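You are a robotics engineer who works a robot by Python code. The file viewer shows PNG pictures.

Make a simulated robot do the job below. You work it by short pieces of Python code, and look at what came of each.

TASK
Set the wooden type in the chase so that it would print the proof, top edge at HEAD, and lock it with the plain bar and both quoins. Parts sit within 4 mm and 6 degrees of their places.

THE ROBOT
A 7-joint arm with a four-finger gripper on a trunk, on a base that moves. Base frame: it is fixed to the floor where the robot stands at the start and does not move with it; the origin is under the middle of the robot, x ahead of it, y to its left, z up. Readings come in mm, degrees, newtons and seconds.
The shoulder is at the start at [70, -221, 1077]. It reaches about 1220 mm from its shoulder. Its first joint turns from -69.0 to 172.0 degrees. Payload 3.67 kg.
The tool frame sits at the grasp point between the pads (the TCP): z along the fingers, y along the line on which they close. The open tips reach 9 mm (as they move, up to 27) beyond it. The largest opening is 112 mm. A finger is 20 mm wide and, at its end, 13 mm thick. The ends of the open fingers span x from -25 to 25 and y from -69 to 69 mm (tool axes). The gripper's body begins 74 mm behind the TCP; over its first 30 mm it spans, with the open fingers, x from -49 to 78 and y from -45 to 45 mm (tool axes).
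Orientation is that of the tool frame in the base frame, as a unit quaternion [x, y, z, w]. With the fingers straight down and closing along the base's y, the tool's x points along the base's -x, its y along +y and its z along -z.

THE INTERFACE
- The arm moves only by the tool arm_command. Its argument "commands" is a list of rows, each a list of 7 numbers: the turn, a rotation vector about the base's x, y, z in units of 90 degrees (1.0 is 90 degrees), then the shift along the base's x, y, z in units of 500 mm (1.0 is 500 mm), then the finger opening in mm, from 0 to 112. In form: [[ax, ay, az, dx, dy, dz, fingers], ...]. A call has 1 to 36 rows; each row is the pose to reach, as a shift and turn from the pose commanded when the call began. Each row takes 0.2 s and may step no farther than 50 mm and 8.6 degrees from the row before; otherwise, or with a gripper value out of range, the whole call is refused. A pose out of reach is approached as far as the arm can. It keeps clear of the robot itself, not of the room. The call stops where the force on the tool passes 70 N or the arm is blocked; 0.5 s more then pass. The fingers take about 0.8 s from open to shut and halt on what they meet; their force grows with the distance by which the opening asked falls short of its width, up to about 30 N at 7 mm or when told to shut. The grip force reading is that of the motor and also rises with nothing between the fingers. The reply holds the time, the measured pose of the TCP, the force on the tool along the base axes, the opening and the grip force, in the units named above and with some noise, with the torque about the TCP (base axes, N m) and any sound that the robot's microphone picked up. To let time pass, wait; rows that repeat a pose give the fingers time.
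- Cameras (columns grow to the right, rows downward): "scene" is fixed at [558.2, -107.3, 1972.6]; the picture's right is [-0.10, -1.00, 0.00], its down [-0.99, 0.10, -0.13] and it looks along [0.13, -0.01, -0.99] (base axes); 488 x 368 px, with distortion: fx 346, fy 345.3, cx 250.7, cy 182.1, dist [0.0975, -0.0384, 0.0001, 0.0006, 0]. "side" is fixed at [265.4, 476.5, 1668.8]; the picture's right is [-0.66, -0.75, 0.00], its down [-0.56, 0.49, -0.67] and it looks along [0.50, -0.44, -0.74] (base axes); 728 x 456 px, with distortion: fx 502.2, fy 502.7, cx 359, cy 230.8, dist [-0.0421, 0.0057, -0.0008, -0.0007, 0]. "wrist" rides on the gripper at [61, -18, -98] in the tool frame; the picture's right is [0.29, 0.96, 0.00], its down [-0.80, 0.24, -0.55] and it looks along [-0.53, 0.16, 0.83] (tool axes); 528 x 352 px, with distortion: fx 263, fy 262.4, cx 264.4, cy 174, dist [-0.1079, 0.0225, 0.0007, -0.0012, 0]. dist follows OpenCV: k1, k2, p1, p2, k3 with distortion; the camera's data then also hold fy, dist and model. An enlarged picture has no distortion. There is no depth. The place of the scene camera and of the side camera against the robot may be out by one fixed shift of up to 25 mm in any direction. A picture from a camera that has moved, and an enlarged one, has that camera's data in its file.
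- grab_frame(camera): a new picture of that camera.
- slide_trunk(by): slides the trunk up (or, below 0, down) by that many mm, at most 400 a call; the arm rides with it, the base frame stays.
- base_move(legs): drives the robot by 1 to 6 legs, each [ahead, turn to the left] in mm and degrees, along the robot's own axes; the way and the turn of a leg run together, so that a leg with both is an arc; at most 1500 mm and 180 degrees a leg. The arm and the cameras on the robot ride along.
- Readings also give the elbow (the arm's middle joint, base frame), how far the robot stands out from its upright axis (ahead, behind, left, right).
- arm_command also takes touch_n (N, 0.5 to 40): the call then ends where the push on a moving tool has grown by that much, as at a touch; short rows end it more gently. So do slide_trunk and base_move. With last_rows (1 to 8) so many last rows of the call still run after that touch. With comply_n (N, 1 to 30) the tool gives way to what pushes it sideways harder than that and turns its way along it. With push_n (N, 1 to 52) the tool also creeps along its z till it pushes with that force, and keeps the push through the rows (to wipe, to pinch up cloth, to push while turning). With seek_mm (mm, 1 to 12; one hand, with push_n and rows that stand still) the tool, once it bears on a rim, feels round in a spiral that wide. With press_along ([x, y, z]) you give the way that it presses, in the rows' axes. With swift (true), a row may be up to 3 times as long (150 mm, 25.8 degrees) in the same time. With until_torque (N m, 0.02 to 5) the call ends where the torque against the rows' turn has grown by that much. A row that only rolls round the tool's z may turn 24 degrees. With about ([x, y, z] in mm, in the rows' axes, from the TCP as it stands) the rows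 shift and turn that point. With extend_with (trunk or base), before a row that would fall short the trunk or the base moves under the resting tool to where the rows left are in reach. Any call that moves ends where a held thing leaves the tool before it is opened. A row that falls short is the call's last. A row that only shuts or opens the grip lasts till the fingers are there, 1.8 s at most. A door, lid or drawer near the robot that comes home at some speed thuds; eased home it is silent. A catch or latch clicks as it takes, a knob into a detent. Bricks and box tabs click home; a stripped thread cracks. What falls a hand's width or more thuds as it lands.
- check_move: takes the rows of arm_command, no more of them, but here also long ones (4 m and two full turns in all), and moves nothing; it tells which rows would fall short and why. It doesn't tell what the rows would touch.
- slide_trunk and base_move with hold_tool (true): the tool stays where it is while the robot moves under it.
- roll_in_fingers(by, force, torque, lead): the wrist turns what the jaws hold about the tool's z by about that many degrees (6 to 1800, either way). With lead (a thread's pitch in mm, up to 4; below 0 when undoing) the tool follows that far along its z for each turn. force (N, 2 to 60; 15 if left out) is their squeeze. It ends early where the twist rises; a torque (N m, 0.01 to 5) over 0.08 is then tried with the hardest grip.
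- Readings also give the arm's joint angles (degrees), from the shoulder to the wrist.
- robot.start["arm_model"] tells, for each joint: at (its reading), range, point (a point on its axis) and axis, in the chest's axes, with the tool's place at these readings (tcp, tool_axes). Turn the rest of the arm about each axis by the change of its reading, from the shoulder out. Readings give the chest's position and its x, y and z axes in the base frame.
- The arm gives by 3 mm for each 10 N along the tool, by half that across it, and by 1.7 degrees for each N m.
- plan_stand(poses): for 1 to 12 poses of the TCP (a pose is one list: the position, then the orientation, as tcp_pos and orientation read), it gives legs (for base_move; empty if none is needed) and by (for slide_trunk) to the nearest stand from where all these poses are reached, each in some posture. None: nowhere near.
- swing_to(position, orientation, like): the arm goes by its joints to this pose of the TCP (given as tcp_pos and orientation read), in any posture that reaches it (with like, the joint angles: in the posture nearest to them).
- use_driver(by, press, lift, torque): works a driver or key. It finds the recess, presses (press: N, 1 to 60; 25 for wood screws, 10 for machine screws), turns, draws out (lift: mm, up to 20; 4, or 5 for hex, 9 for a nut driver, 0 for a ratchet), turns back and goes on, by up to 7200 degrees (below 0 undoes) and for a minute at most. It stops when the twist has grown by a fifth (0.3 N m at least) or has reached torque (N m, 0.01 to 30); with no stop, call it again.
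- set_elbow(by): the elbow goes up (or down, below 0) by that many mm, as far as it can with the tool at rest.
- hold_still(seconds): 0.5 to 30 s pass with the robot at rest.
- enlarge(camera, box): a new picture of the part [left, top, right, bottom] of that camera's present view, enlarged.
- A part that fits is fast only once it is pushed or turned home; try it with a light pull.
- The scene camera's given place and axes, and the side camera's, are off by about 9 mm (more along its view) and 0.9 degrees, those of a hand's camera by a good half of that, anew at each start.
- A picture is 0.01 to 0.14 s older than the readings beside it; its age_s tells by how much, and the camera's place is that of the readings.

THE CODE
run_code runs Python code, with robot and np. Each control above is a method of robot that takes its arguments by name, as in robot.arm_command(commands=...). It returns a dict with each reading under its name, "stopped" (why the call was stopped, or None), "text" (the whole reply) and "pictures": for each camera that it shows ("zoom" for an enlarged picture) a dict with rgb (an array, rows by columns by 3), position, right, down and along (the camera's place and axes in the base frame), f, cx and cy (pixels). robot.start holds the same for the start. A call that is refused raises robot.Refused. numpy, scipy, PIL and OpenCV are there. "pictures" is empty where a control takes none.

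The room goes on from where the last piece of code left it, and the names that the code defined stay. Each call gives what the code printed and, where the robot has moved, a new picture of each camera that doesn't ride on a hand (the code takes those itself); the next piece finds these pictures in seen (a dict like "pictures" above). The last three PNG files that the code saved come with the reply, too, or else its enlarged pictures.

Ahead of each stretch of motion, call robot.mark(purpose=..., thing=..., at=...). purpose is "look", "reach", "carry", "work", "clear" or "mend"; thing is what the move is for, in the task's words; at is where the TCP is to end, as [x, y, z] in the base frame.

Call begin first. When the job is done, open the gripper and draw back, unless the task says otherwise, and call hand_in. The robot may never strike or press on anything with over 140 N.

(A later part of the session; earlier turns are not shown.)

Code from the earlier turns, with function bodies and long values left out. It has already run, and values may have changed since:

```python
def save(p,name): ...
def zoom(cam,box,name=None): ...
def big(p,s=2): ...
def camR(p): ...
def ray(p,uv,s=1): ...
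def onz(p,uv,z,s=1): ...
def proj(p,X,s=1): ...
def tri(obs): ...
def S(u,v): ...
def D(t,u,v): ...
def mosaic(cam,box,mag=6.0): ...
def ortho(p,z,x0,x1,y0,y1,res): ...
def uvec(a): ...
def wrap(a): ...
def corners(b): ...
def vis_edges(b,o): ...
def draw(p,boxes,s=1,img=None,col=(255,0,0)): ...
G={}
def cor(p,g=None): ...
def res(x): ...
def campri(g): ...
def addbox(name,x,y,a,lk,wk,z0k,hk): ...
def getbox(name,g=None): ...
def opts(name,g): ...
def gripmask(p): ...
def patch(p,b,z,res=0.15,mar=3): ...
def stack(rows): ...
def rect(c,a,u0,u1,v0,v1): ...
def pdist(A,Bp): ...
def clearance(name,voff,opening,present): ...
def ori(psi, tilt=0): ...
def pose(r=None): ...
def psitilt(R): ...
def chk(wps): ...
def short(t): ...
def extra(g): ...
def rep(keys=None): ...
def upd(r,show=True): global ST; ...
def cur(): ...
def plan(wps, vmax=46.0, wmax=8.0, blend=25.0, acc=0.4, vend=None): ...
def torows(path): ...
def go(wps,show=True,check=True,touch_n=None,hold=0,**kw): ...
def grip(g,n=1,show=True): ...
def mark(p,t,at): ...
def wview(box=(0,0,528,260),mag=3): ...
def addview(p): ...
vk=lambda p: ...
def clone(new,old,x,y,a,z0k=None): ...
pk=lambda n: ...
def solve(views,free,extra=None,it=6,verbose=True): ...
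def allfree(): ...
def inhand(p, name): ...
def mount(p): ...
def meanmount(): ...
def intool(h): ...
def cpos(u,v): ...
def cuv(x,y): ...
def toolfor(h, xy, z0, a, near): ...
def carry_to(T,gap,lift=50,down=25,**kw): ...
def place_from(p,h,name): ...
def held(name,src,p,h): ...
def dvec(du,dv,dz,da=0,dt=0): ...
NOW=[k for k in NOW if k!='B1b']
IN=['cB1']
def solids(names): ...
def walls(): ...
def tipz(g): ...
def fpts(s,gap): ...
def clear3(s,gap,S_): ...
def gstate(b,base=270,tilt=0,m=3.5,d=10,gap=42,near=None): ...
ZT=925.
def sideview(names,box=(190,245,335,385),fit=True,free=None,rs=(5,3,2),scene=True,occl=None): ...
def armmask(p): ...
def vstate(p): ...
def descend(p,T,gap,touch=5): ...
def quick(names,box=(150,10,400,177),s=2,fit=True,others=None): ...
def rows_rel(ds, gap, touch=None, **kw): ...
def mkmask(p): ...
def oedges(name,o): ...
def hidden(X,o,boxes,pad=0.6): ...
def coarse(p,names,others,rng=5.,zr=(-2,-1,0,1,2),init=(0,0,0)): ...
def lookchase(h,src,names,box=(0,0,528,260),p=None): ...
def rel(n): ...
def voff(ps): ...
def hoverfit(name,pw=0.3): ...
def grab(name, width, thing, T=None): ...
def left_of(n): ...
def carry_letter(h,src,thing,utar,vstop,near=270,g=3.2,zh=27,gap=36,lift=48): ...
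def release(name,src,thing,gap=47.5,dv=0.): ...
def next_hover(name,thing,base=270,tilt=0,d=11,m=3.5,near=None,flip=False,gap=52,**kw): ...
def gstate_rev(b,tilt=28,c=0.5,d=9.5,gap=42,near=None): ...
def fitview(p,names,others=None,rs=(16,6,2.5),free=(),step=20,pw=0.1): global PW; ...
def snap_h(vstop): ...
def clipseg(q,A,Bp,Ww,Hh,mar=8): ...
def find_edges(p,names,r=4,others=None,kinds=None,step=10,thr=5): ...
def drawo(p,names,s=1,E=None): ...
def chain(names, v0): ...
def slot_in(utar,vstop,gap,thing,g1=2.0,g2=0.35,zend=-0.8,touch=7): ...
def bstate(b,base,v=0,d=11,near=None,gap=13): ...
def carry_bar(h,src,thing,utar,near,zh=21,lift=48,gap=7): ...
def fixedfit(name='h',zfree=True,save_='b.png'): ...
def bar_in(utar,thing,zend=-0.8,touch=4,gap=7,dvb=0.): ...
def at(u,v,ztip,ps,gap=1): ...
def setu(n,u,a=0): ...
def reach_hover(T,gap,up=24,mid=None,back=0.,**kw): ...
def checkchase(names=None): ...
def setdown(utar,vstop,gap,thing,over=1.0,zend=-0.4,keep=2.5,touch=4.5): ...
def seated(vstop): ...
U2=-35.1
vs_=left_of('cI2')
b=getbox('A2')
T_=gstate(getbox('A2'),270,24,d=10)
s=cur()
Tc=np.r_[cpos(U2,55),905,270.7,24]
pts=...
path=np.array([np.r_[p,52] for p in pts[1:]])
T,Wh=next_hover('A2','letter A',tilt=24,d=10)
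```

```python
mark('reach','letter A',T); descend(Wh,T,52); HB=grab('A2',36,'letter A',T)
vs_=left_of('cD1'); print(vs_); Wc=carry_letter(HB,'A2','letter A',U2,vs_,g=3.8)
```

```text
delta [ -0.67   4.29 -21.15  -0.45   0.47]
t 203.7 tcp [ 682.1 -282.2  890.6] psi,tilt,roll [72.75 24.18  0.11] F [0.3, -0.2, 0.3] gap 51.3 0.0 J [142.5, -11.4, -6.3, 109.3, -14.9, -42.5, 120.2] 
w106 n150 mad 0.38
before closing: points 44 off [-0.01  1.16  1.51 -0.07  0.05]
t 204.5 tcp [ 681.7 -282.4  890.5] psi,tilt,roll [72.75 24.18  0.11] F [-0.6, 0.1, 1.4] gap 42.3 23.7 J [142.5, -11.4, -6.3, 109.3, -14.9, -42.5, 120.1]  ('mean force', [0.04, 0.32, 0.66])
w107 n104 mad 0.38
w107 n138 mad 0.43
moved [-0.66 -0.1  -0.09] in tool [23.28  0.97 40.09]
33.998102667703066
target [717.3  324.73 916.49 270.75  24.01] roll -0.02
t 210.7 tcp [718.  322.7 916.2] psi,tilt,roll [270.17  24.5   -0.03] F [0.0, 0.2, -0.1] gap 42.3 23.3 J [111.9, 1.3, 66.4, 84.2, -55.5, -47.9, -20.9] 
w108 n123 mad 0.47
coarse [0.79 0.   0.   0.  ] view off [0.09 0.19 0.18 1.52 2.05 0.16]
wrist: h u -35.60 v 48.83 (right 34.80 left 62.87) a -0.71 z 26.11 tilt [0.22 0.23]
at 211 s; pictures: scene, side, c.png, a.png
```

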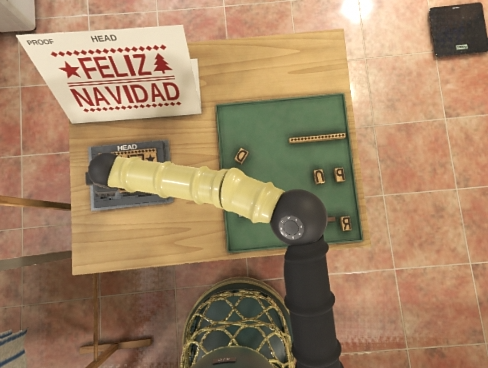

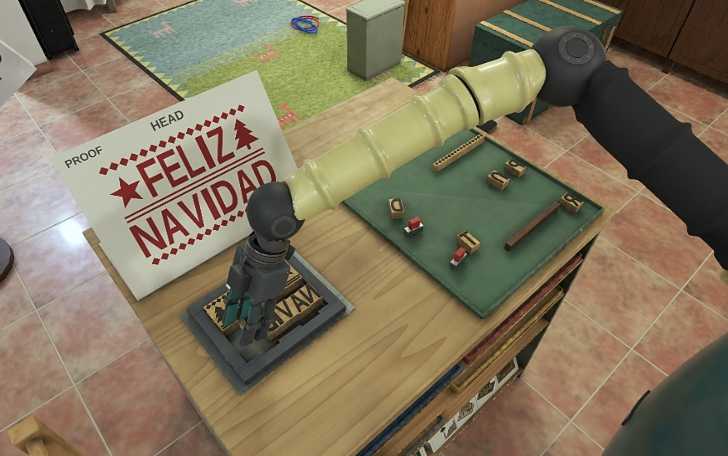

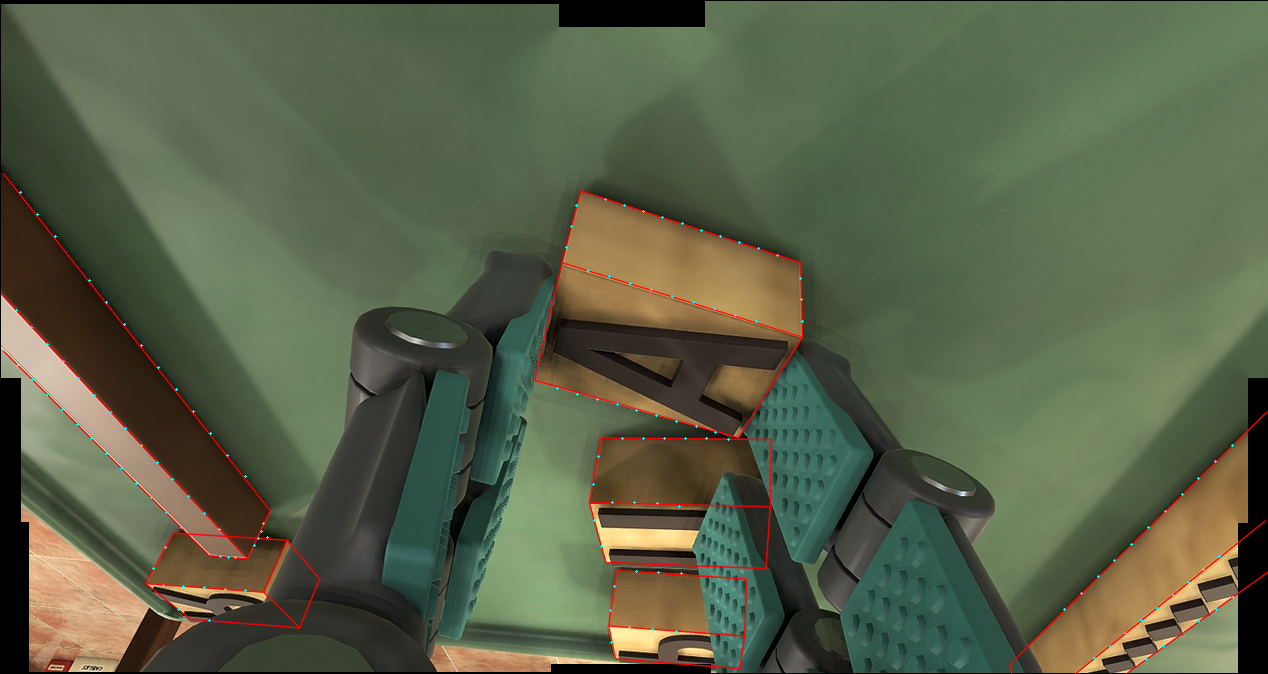

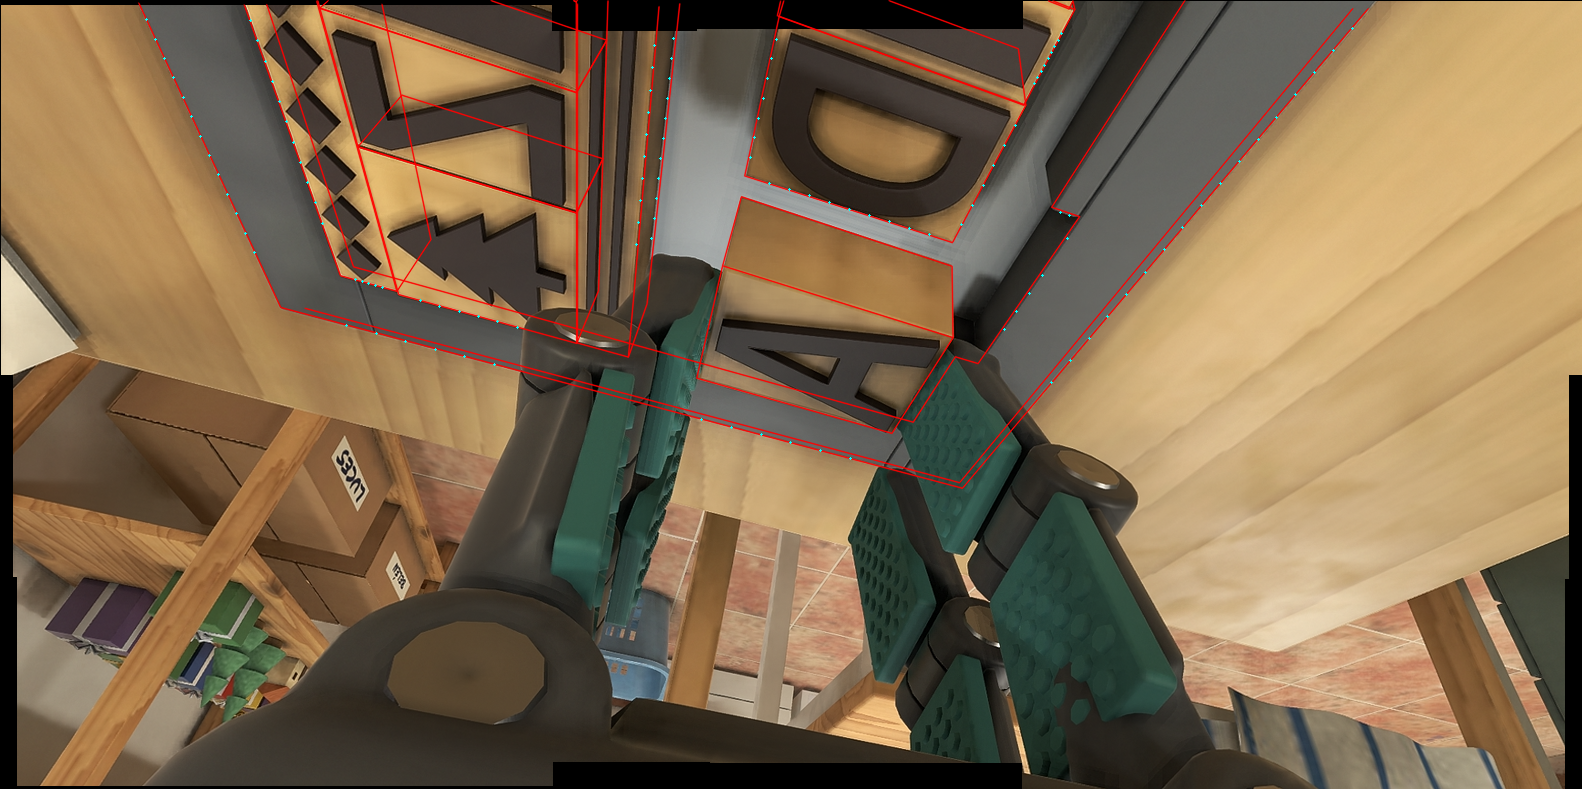

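```python
setdown(U2,vs_,36,'letter A',keep=2.0,over=1.8); Wc=lookchase(HB,'A2',['C']+IN)
```

```text
du 0.4 gap 0.8 z 26.1 da 0.7
t 213.2 tcp [717.5 322.  891.4] psi,tilt,roll [271.05  24.48   0.09] F [-1.3, 2.1, 1.2] gap 42.3 23.8 J [110.6, 1.0, 65.1, 84.3, -56.0, -46.3, -22.0] STOP: stopped in row 8: the force on the tool changed by as much as was asked; the commanded pose now lies on the row's line, as far along as the tool got
w109 n143 mad 0.69
coarse [0.81 0.5  0.5  0.  ] view off [ 0.06  0.23 -0.03  2.04  1.88  0.79]
wrist: h u -36.11 v 47.57 (right 33.54 left 61.61) a 0.20 z 0.06 tilt [0.22 0.31]
at 213 s; pictures: scene, side, a.png
```

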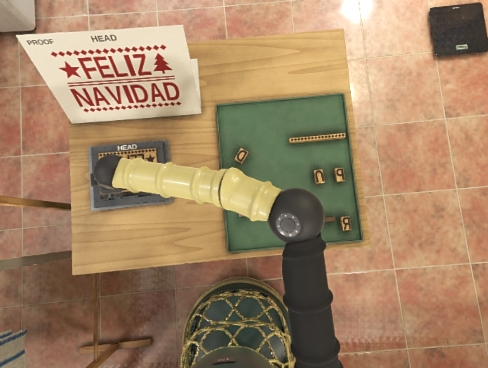

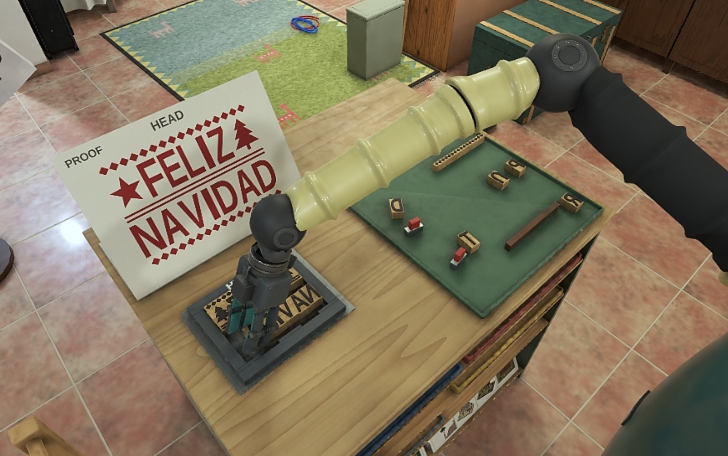

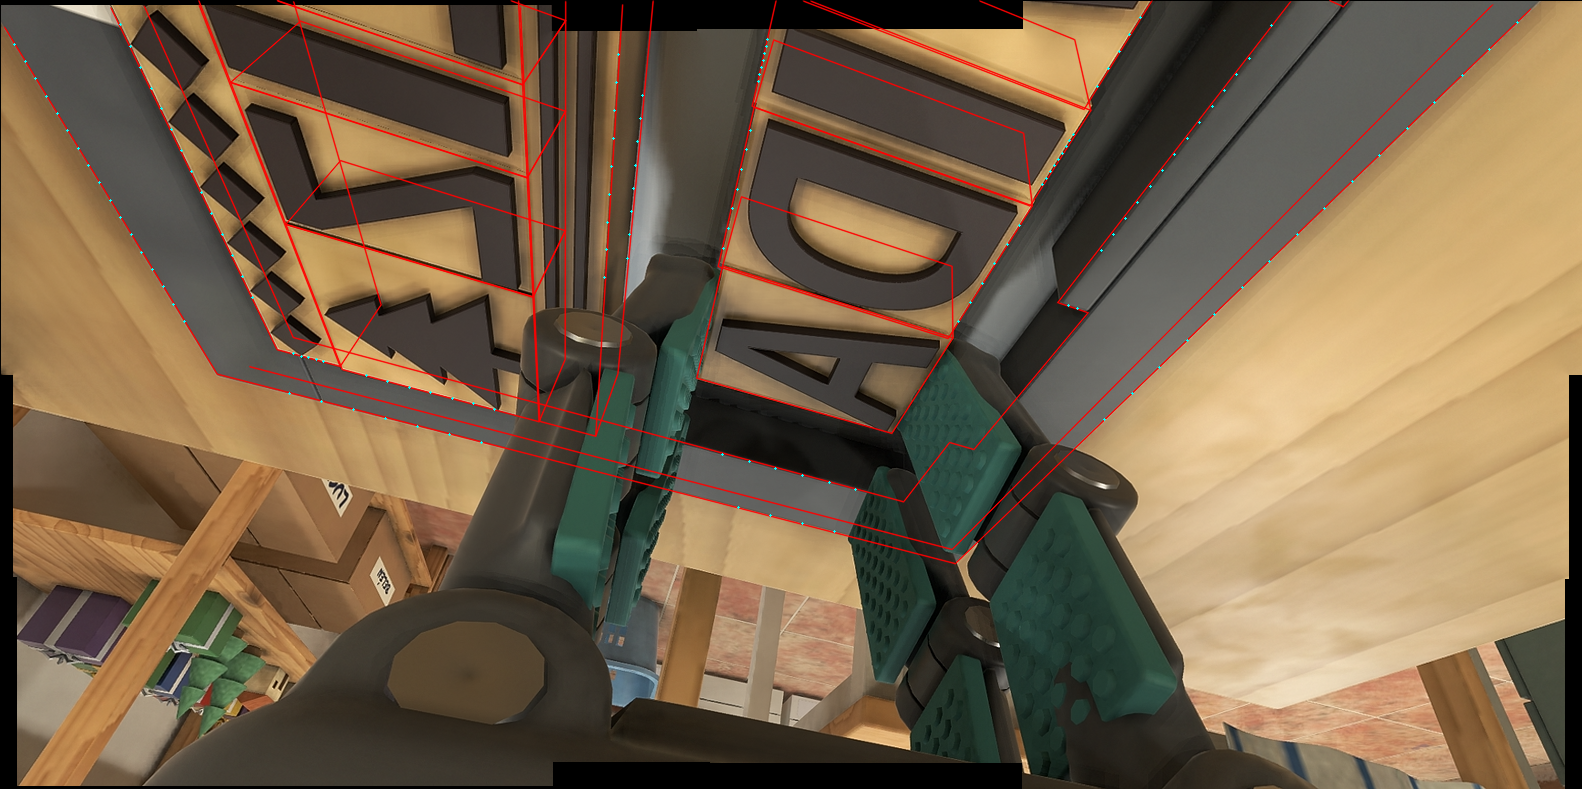

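```python
T_=gstate(getbox('D2'),270,24,d=10); c_=clear3(T_,52,solids([k for k in NOW if k!='D2'])); print(T_,c_)
assert min([x[1] for x in c_]+[99])>8
seated(vs_); release('cA2','A2','letter A',gap=46.5)
T,Wh=next_hover('D2','letter D',tilt=24,d=10); vs=checkchase()
```

```text
[784.62 -87.91 889.03 233.99  24.  ] [('Q1tab', 19.5), ('Q1', 22.3)]
t 213.8 tcp [717.2 321.8 891.1] psi,tilt,roll [271.07  23.92   0.02] F [-0.3, 0.8, 0.5] gap 46.4 0.1 J [110.7, 0.9, 65.0, 84.2, -55.9, -46.8, -22.0]  ('mean force', [-0.19, 0.63, 0.14])
grasp [784.62 -87.91 889.03 233.99  24.  ] [('Q1tab', 19.5), ('Q1', 22.3)]
t 216.9 tcp [783.2 -87.3 913.4] psi,tilt,roll [234.06  24.02  -0.18] F [0.2, 0.8, 0.1] gap 51.2 0.1 J [126.9, 33.2, 43.9, 105.5, -63.4, -38.0, -1.1] 
w110 n77 mad 0.45
coarse [ 0.69  0.5  -0.5  -1.  ] view off [ 0.12  0.23 -0.24  2.11  0.1  -0.69] points on D2 36
si111 n49 mad 0.13; sc112 n23 mad 0.35
cA2 u -35.96 v 48.17 (right 34.13 left 62.20) a 0.12 z 0.00
at 217 s; pictures: scene, side, a.png, b.png
```

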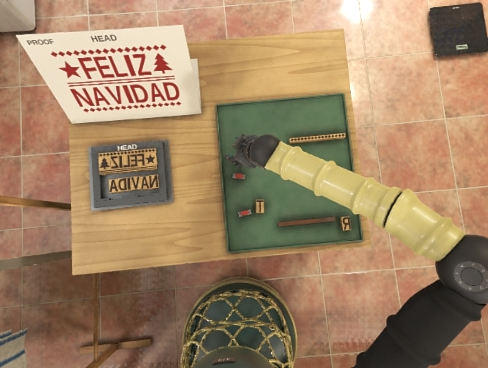

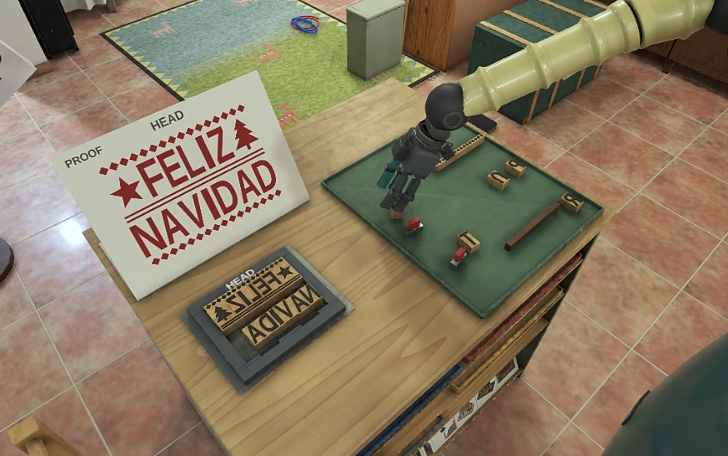

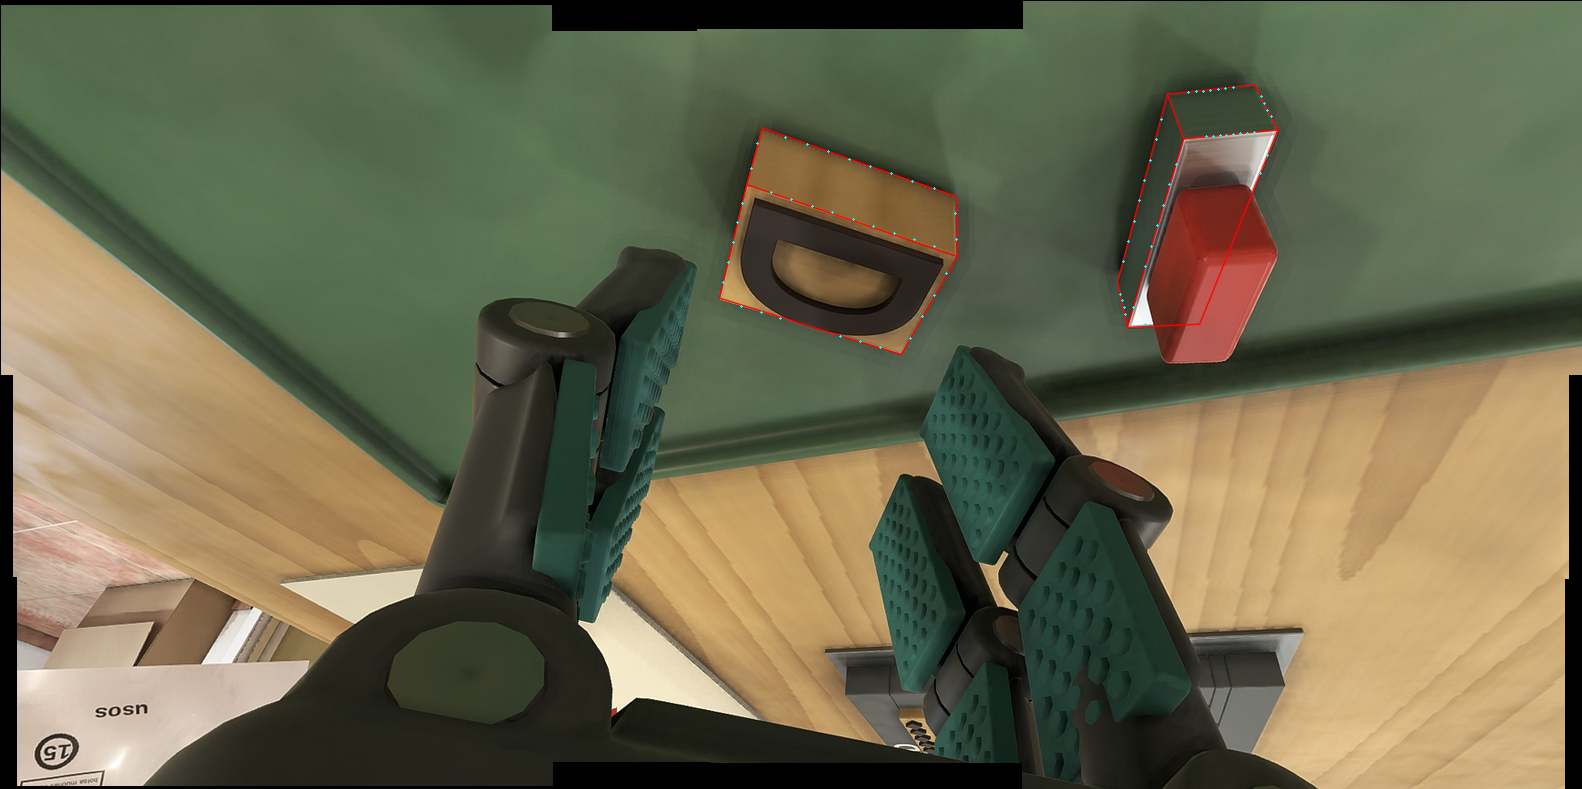

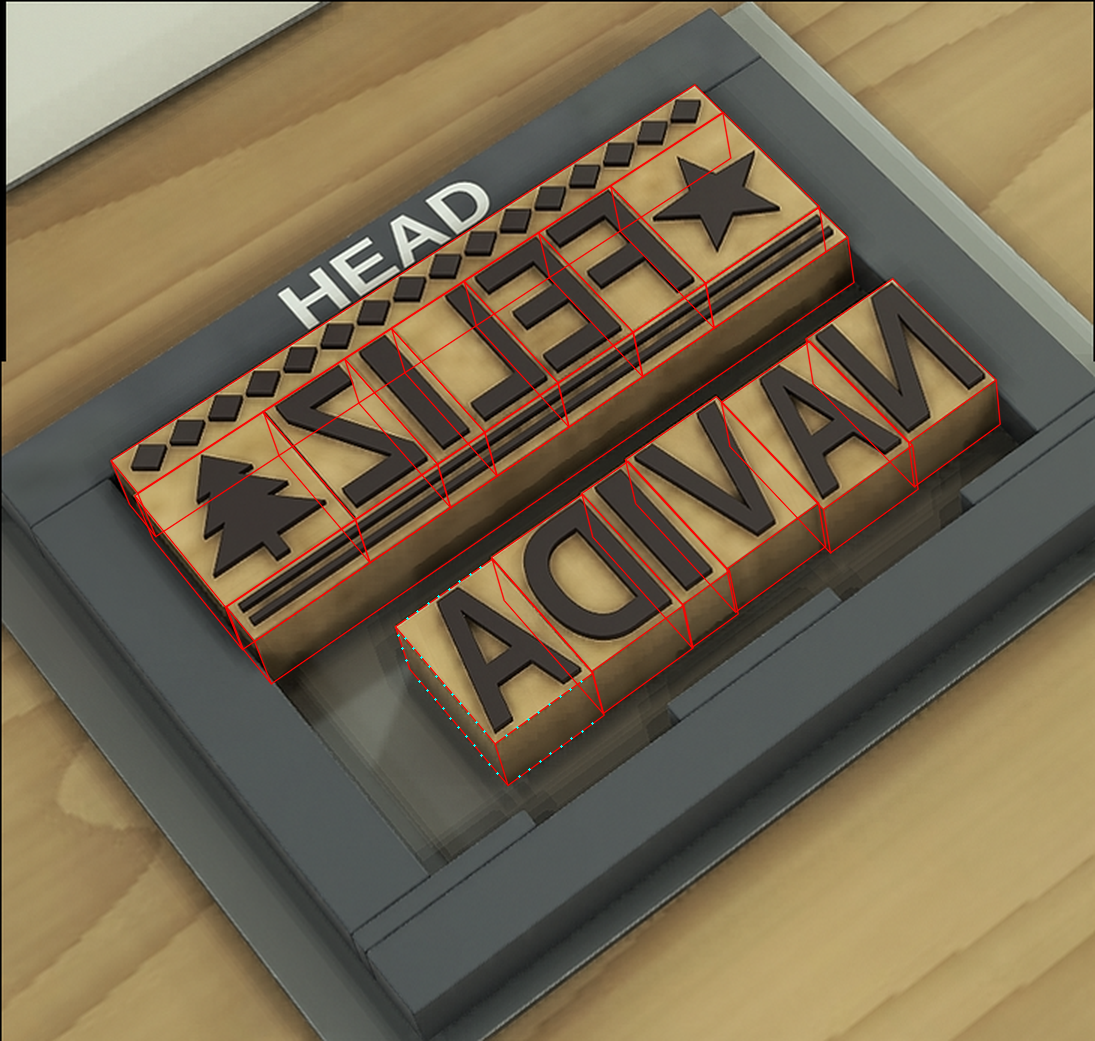

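```python
mark('reach','letter D',T); descend(Wh,T,52); HB=grab('D2',36,'letter D',T)
vs_=left_of('cA2'); print(vs_); Wc=carry_letter(HB,'D2','letter D',U2-0.4,vs_,g=3.6)
```

```text
delta [ -0.26  -0.5  -23.16  -0.44   0.06]
t 218.4 tcp [782.4 -87.7 888.7] psi,tilt,roll [233.61  24.43   0.19] F [0.3, 0.4, 0.2] gap 51.2 0.0 J [125.4, 33.2, 43.0, 106.0, -65.4, -35.7, 0.1] 
w113 n85 mad 0.52
before closing: points 38 off [-0.48 -1.74 -1.13  0.08  0.27]
t 219.5 tcp [782.1 -87.9 888.8] psi,tilt,roll [233.71  24.32   0.22] F [-0.1, -0.9, 0.2] gap 42.2 24.0 J [125.4, 33.2, 43.0, 106.0, -65.3, -35.7, 0.1]  ('mean force', [0.08, -0.12, -0.1])
w114 n46 mad 0.41
w114 n76 mad 0.52
moved [ 0.39 -0.68 -0.8 ] in tool [22.15  0.89 37.87]
62.20008128166454
target [716.42 351.95 914.01 271.29  24.13] roll -0.02
t 222.8 tcp [719.  351.8 912. ] psi,tilt,roll [271.4   24.16   0.03] F [0.0, 0.1, -0.4] gap 42.2 23.0 J [111.3, -1.9, 66.3, 80.7, -54.2, -48.5, -22.5] 
w115 n114 mad 0.56
coarse [0.78 0.5  0.   0.  ] view off [-0.02  0.06  0.21  2.12  2.15 -0.13]
wrist: h u -34.73 v 77.23 (right 63.73 left 90.73) a -0.25 z 24.00 tilt [ 0.22 -0.02]
at 223 s; pictures: scene, side, c.png, a.png
```

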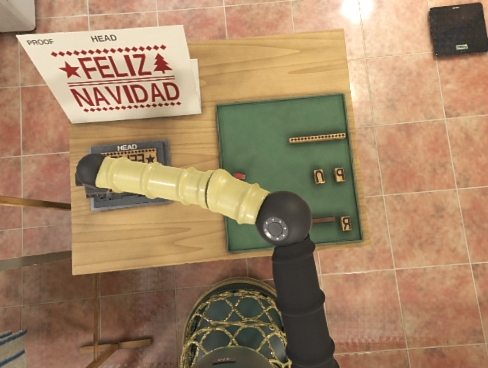

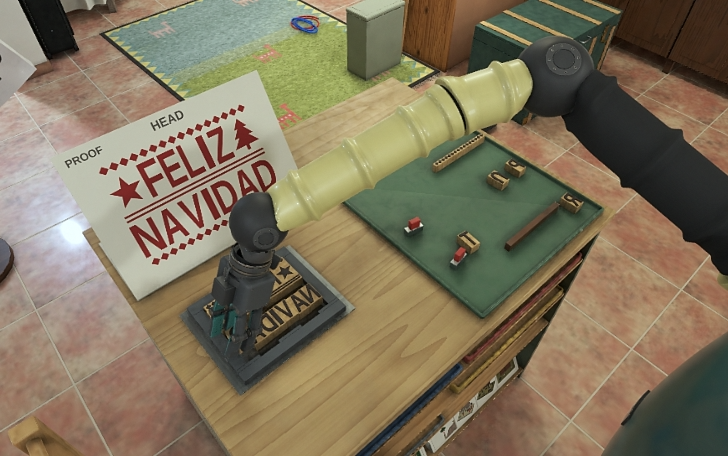

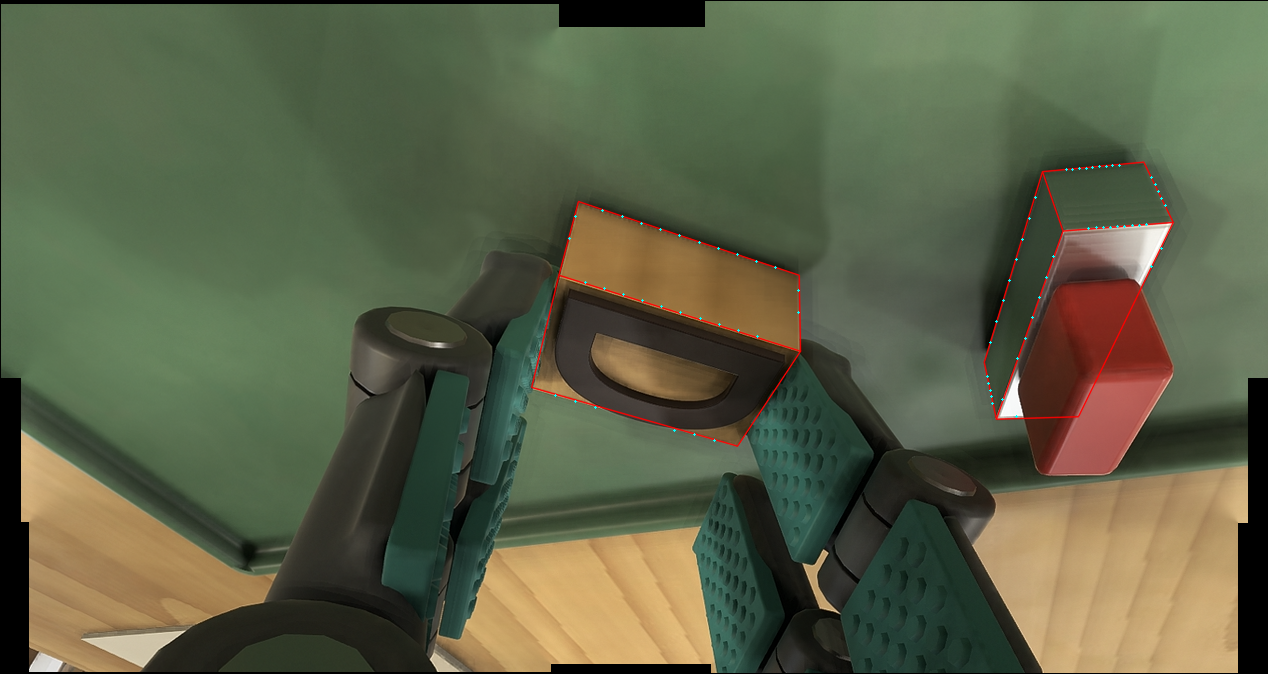

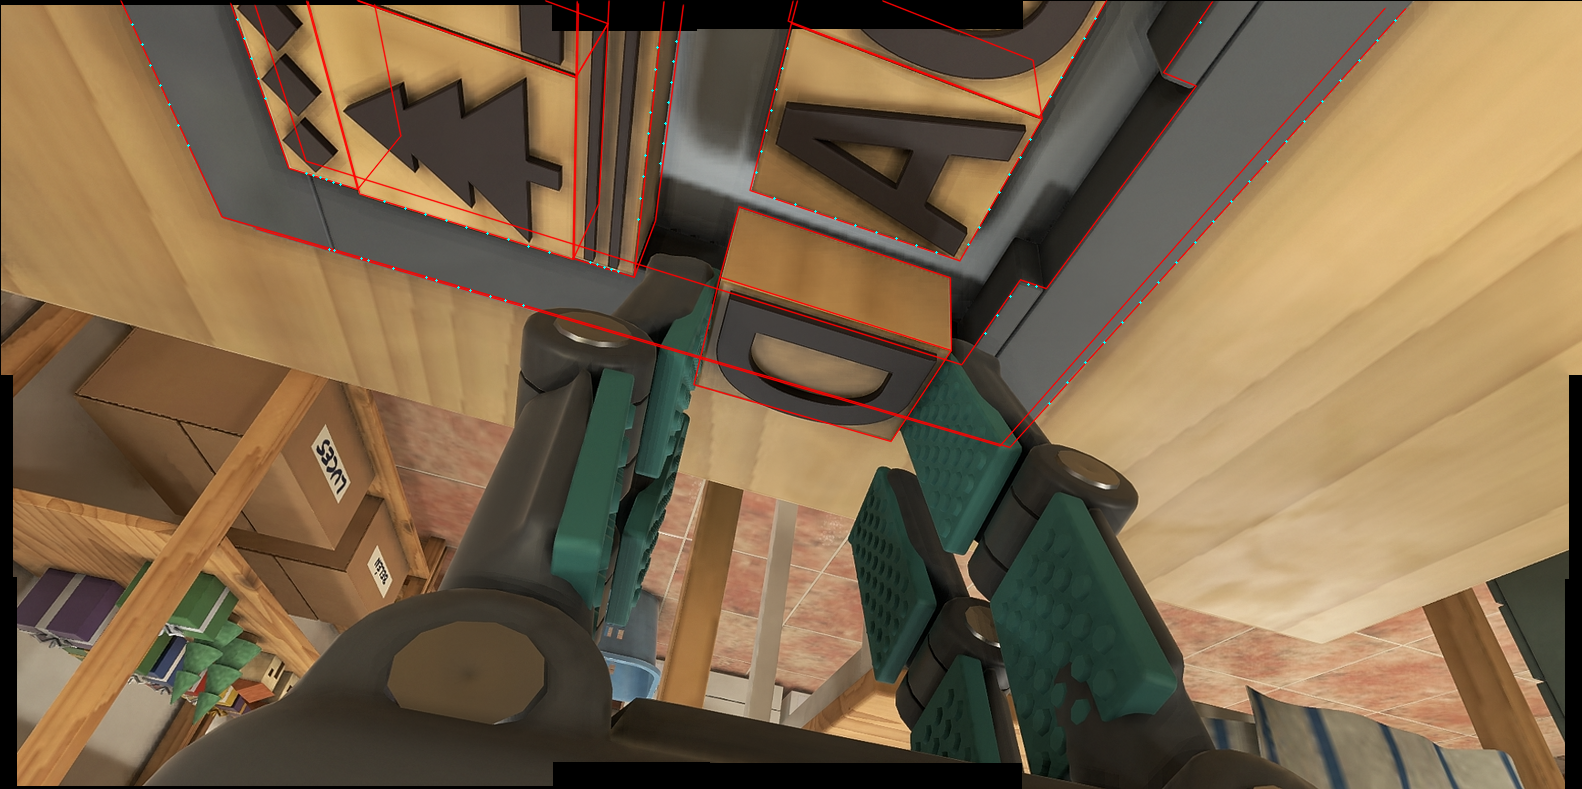

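```python
Tf,_=toolfor(HB,cpos(U2,76.3),G['zin'],G['C','a'],270); print(clear3(Tf,42.3,walls()))
slot_in(U2-0.3,vs_,36,'letter D',g1=1.8,g2=0.2); Wc=lookchase(HB,'D2',['C']+IN)
```

```text
[('tabl', 3.4), ('left', 4.5)]
du -0.7 gap 1.5 z 24.0 da 0.2
t 224.9 tcp [716.5 350.  889.2] psi,tilt,roll [271.44  24.16  -0.13] F [0.3, 0.1, 0.5] gap 42.2 22.9 J [110.5, -2.1, 64.9, 81.3, -54.7, -46.6, -22.3] 
w116 n121 mad 0.69
coarse [ 0.84  0.5  -0.5   0.  ] view off [ 0.04  0.26 -0.04  1.89  0.62  0.31]
wrist: h u -36.54 v 74.92 (right 61.42 left 88.42) a -0.10 z 1.09 tilt [ 0.26 -0.05]
at 225 s; pictures: scene, side, a.png
```

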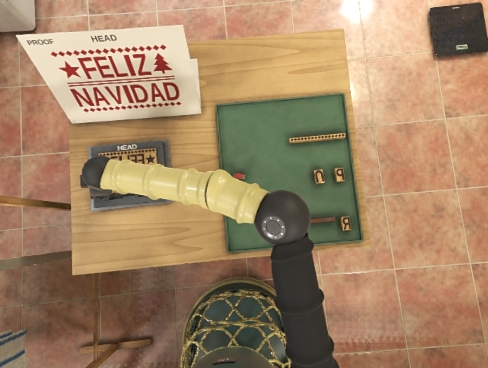

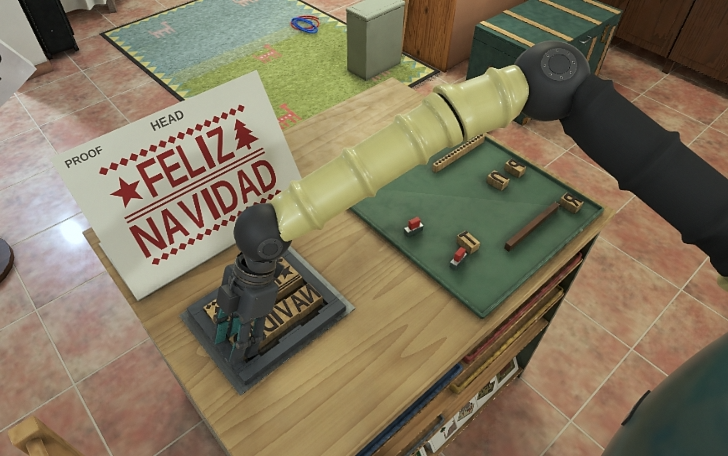

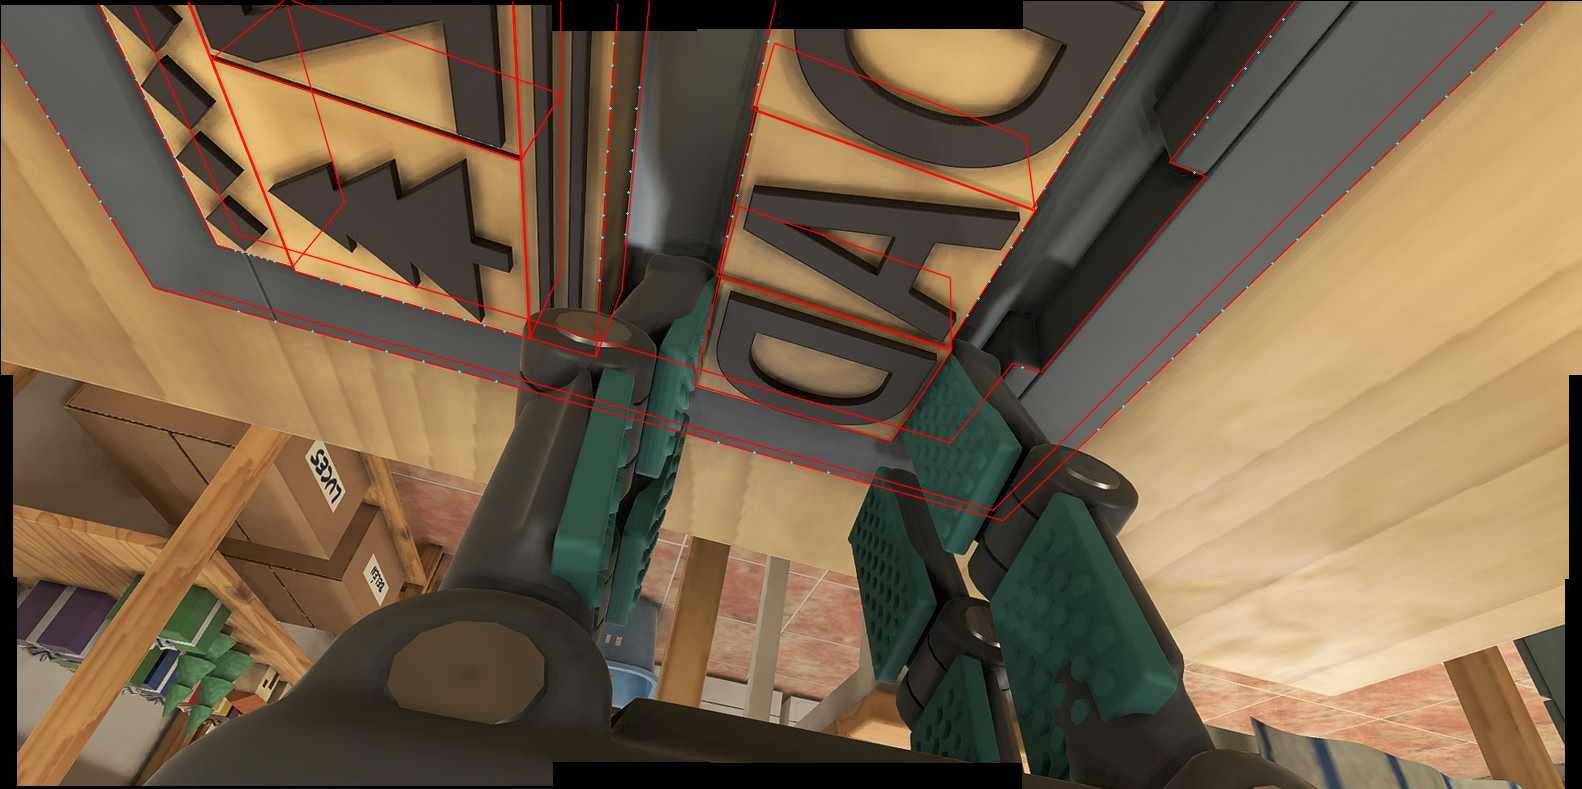

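```python
seated(vs_); release('cD2','D2','letter D',gap=46.5)
T=bstate(getbox('B2'),270,d=5.8); print(T,clear3(T,24,solids([k for k in NOW if k!='B2'])), tipz(13), tipz(24))
mark('reach','bottom border',T); reach_hover(T-voff(T[3]),24); Wh=hoverfit('B2'); vs=checkchase(['cN','cA1','cV','cI2','cD1','cA2','cD2'][-1:])
```

```text
t 225.6 tcp [715.8 348.8 887.7] psi,tilt,roll [271.18  23.99  -0.08] F [0.1, -0.6, -0.3] gap 46.3 0.1 J [110.2, -2.0, 65.3, 81.3, -55.4, -47.0, -22.0] 
[ 817.16 -343.46  885.53  270.01    0.  ] [('U', 79.5), ('P', 83.2)] 26.64922980355368 26.991721286944617
t 230.5 tcp [ 815.  -342.8  910. ] psi,tilt,roll [270.32   0.08   0.08] F [0.6, -0.1, 0.4] gap 24.2 0.1 J [122.5, 44.8, 46.7, 90.7, -66.7, -72.1, -56.9] 
w117 n113 mad 0.55
coarse [ 0.82  0.5   0.5  -1.  ] view off [-0.18  0.02  0.    3.38  1.27 -0.14] points on B2 23
si118 n32 mad 0.11; sc119 n23 mad 0.26
cD2 u -36.43 v 75.67 (right 62.17 left 89.17) a 0.17 z 0.00
at 231 s; pictures: scene, side, a.png, b.png
```

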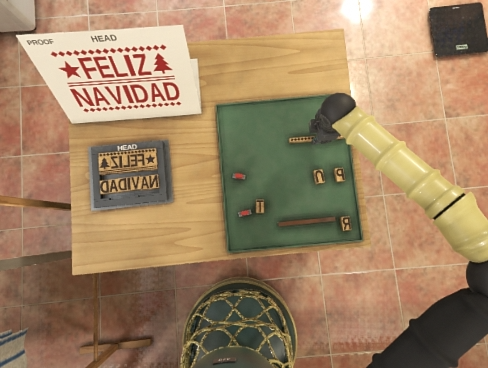

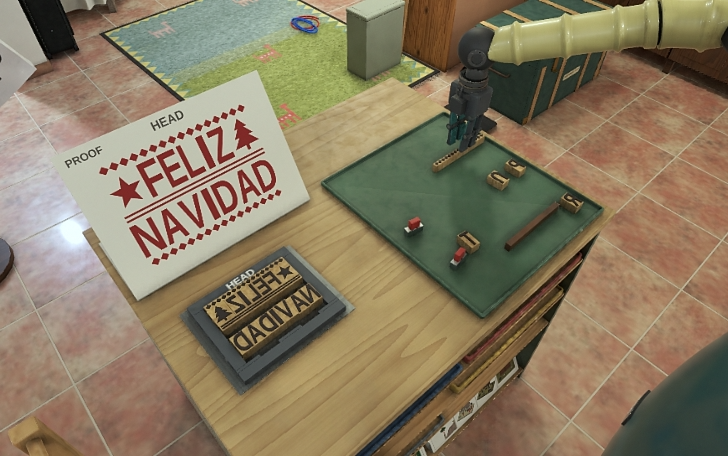

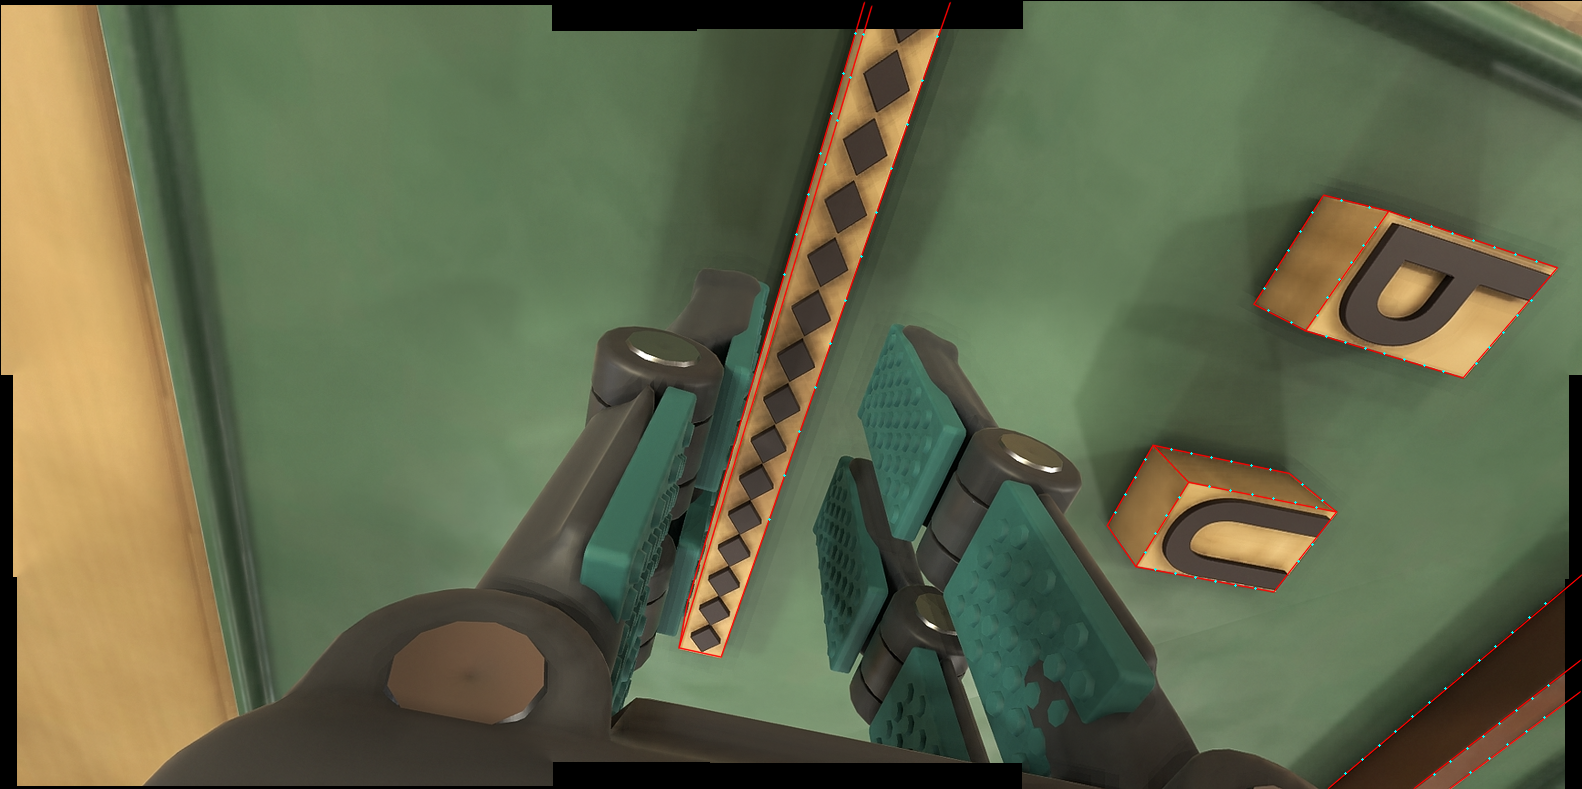

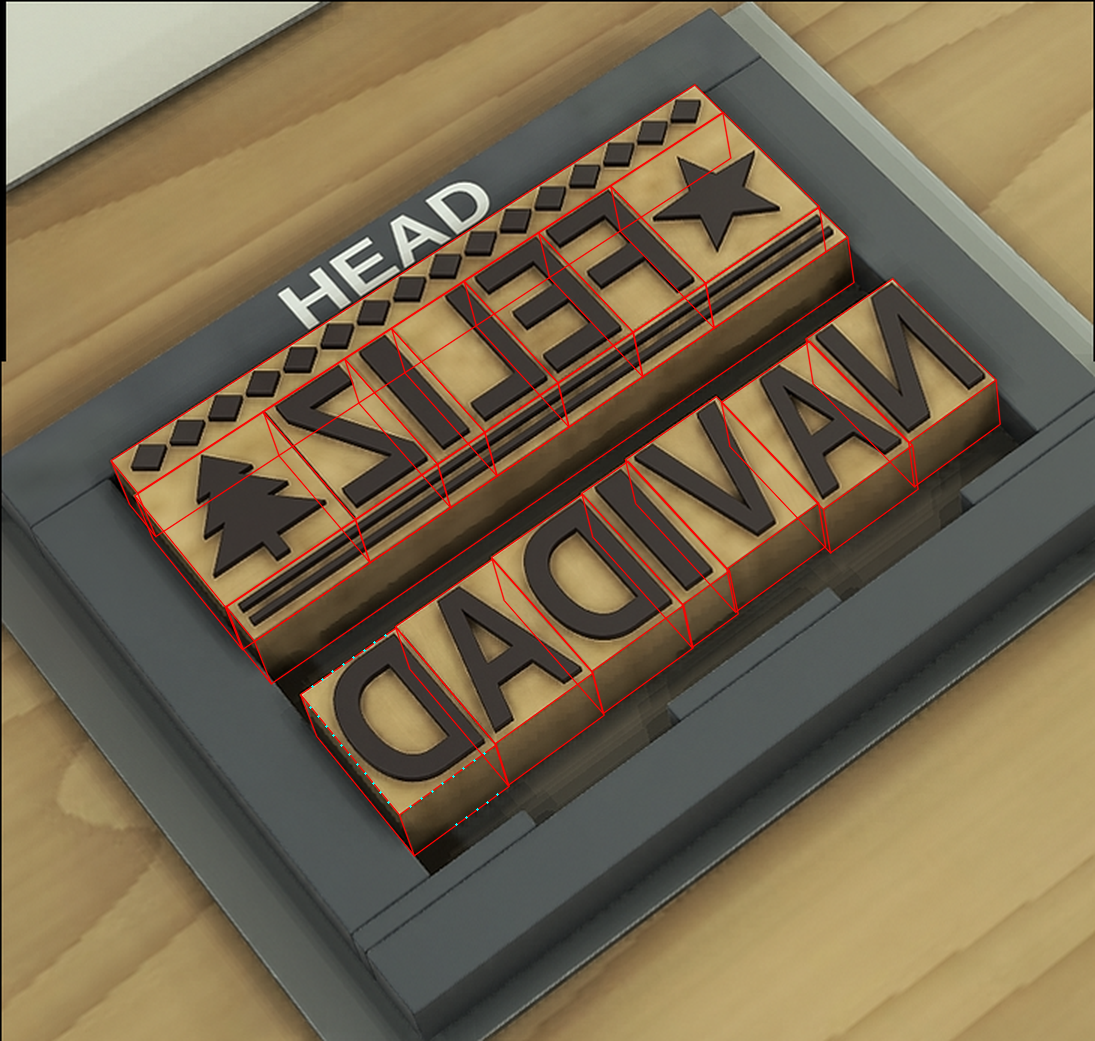

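```python
mark('reach','bottom border',T); descend(Wh,T,24); HB=grab('B2',7,'bottom border',T)
o,Ro=intool(HB); print('grip depth',tipz(13)-(o[2]-20.3))
```

```text
delta [  1.22  -0.15 -24.43  -0.31  -0.11]
t 232.2 tcp [ 816.7 -343.5  886.2] psi,tilt,roll [269.84   0.     0.  ] F [0.3, 0.5, 0.3] gap 24.2 0.1 J [121.1, 44.3, 45.9, 90.4, -67.0, -70.1, -56.3] 
w120 n66 mad 0.27
before closing: points 29 off [ 1.38  0.74  0.39 -0.21  0.02]
t 233.3 tcp [ 816.4 -343.9  885.9] psi,tilt,roll [269.84   0.     0.  ] F [-0.7, 0.1, 1.7] gap 12.6 22.1 J [121.0, 44.4, 45.8, 90.5, -67.0, -70.0, -56.4]  ('mean force', [0.11, -0.06, 0.0])
w121 n35 mad 0.50
w121 n52 mad 0.42
moved [ 0.78 -0.   -0.17] in tool [ 0.58  1.19 41.43]
grip depth 5.5203538648411445
at 233 s; pictures: scene, side, c.png
```

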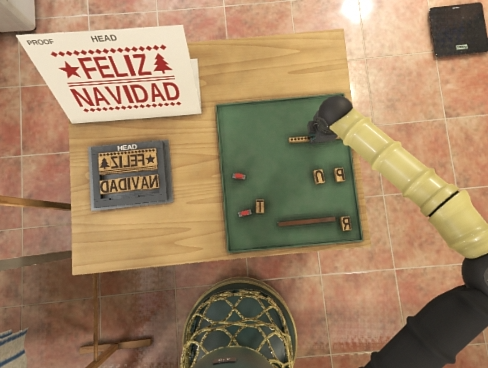

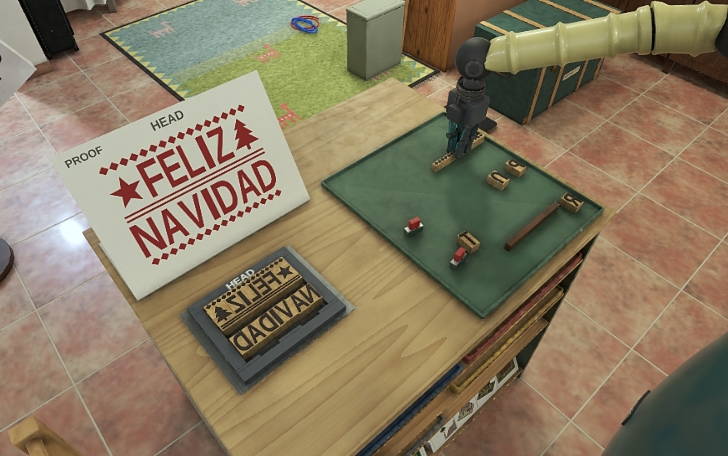

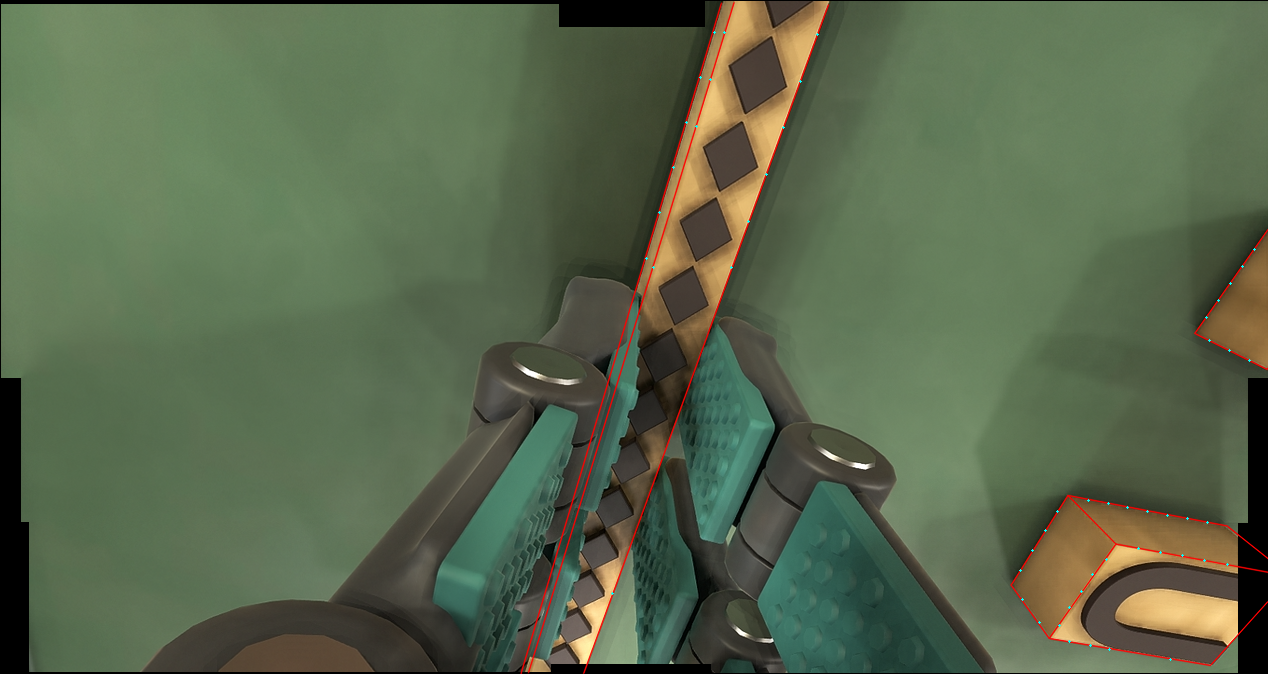

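```python
Wc=carry_bar(HB,'B2','bottom border',-67.0,270,zh=20,lift=52); vs=fixedfit()
```

```text
target [686.35 268.03 904.82 270.65   0.13] roll -0.25
t 237.9 tcp [685.9 266.9 903.6] psi,tilt,roll [270.65   0.08   0.08] F [0.8, -0.4, -1.1] gap 12.6 22.1 J [118.0, -3.9, 61.1, 85.1, -56.2, -65.6, -16.6] 
w122 n116 mad 0.49
coarse [0.66 0.5  0.5  0.  ] view off [-0.02  0.16 -0.    2.32  1.69  0.25]
wrist: h u -69.18 v -4.17 (right -94.05 left 85.72) a 0.12 z 18.02 tilt [-0.23 -0.04]
si123 n42 mad 0.19
fixed: h u -69.08 v -2.67 (right -92.55 left 87.21) a 0.00 z 19.24
at 238 s; pictures: scene, side, a.png, b.png
```

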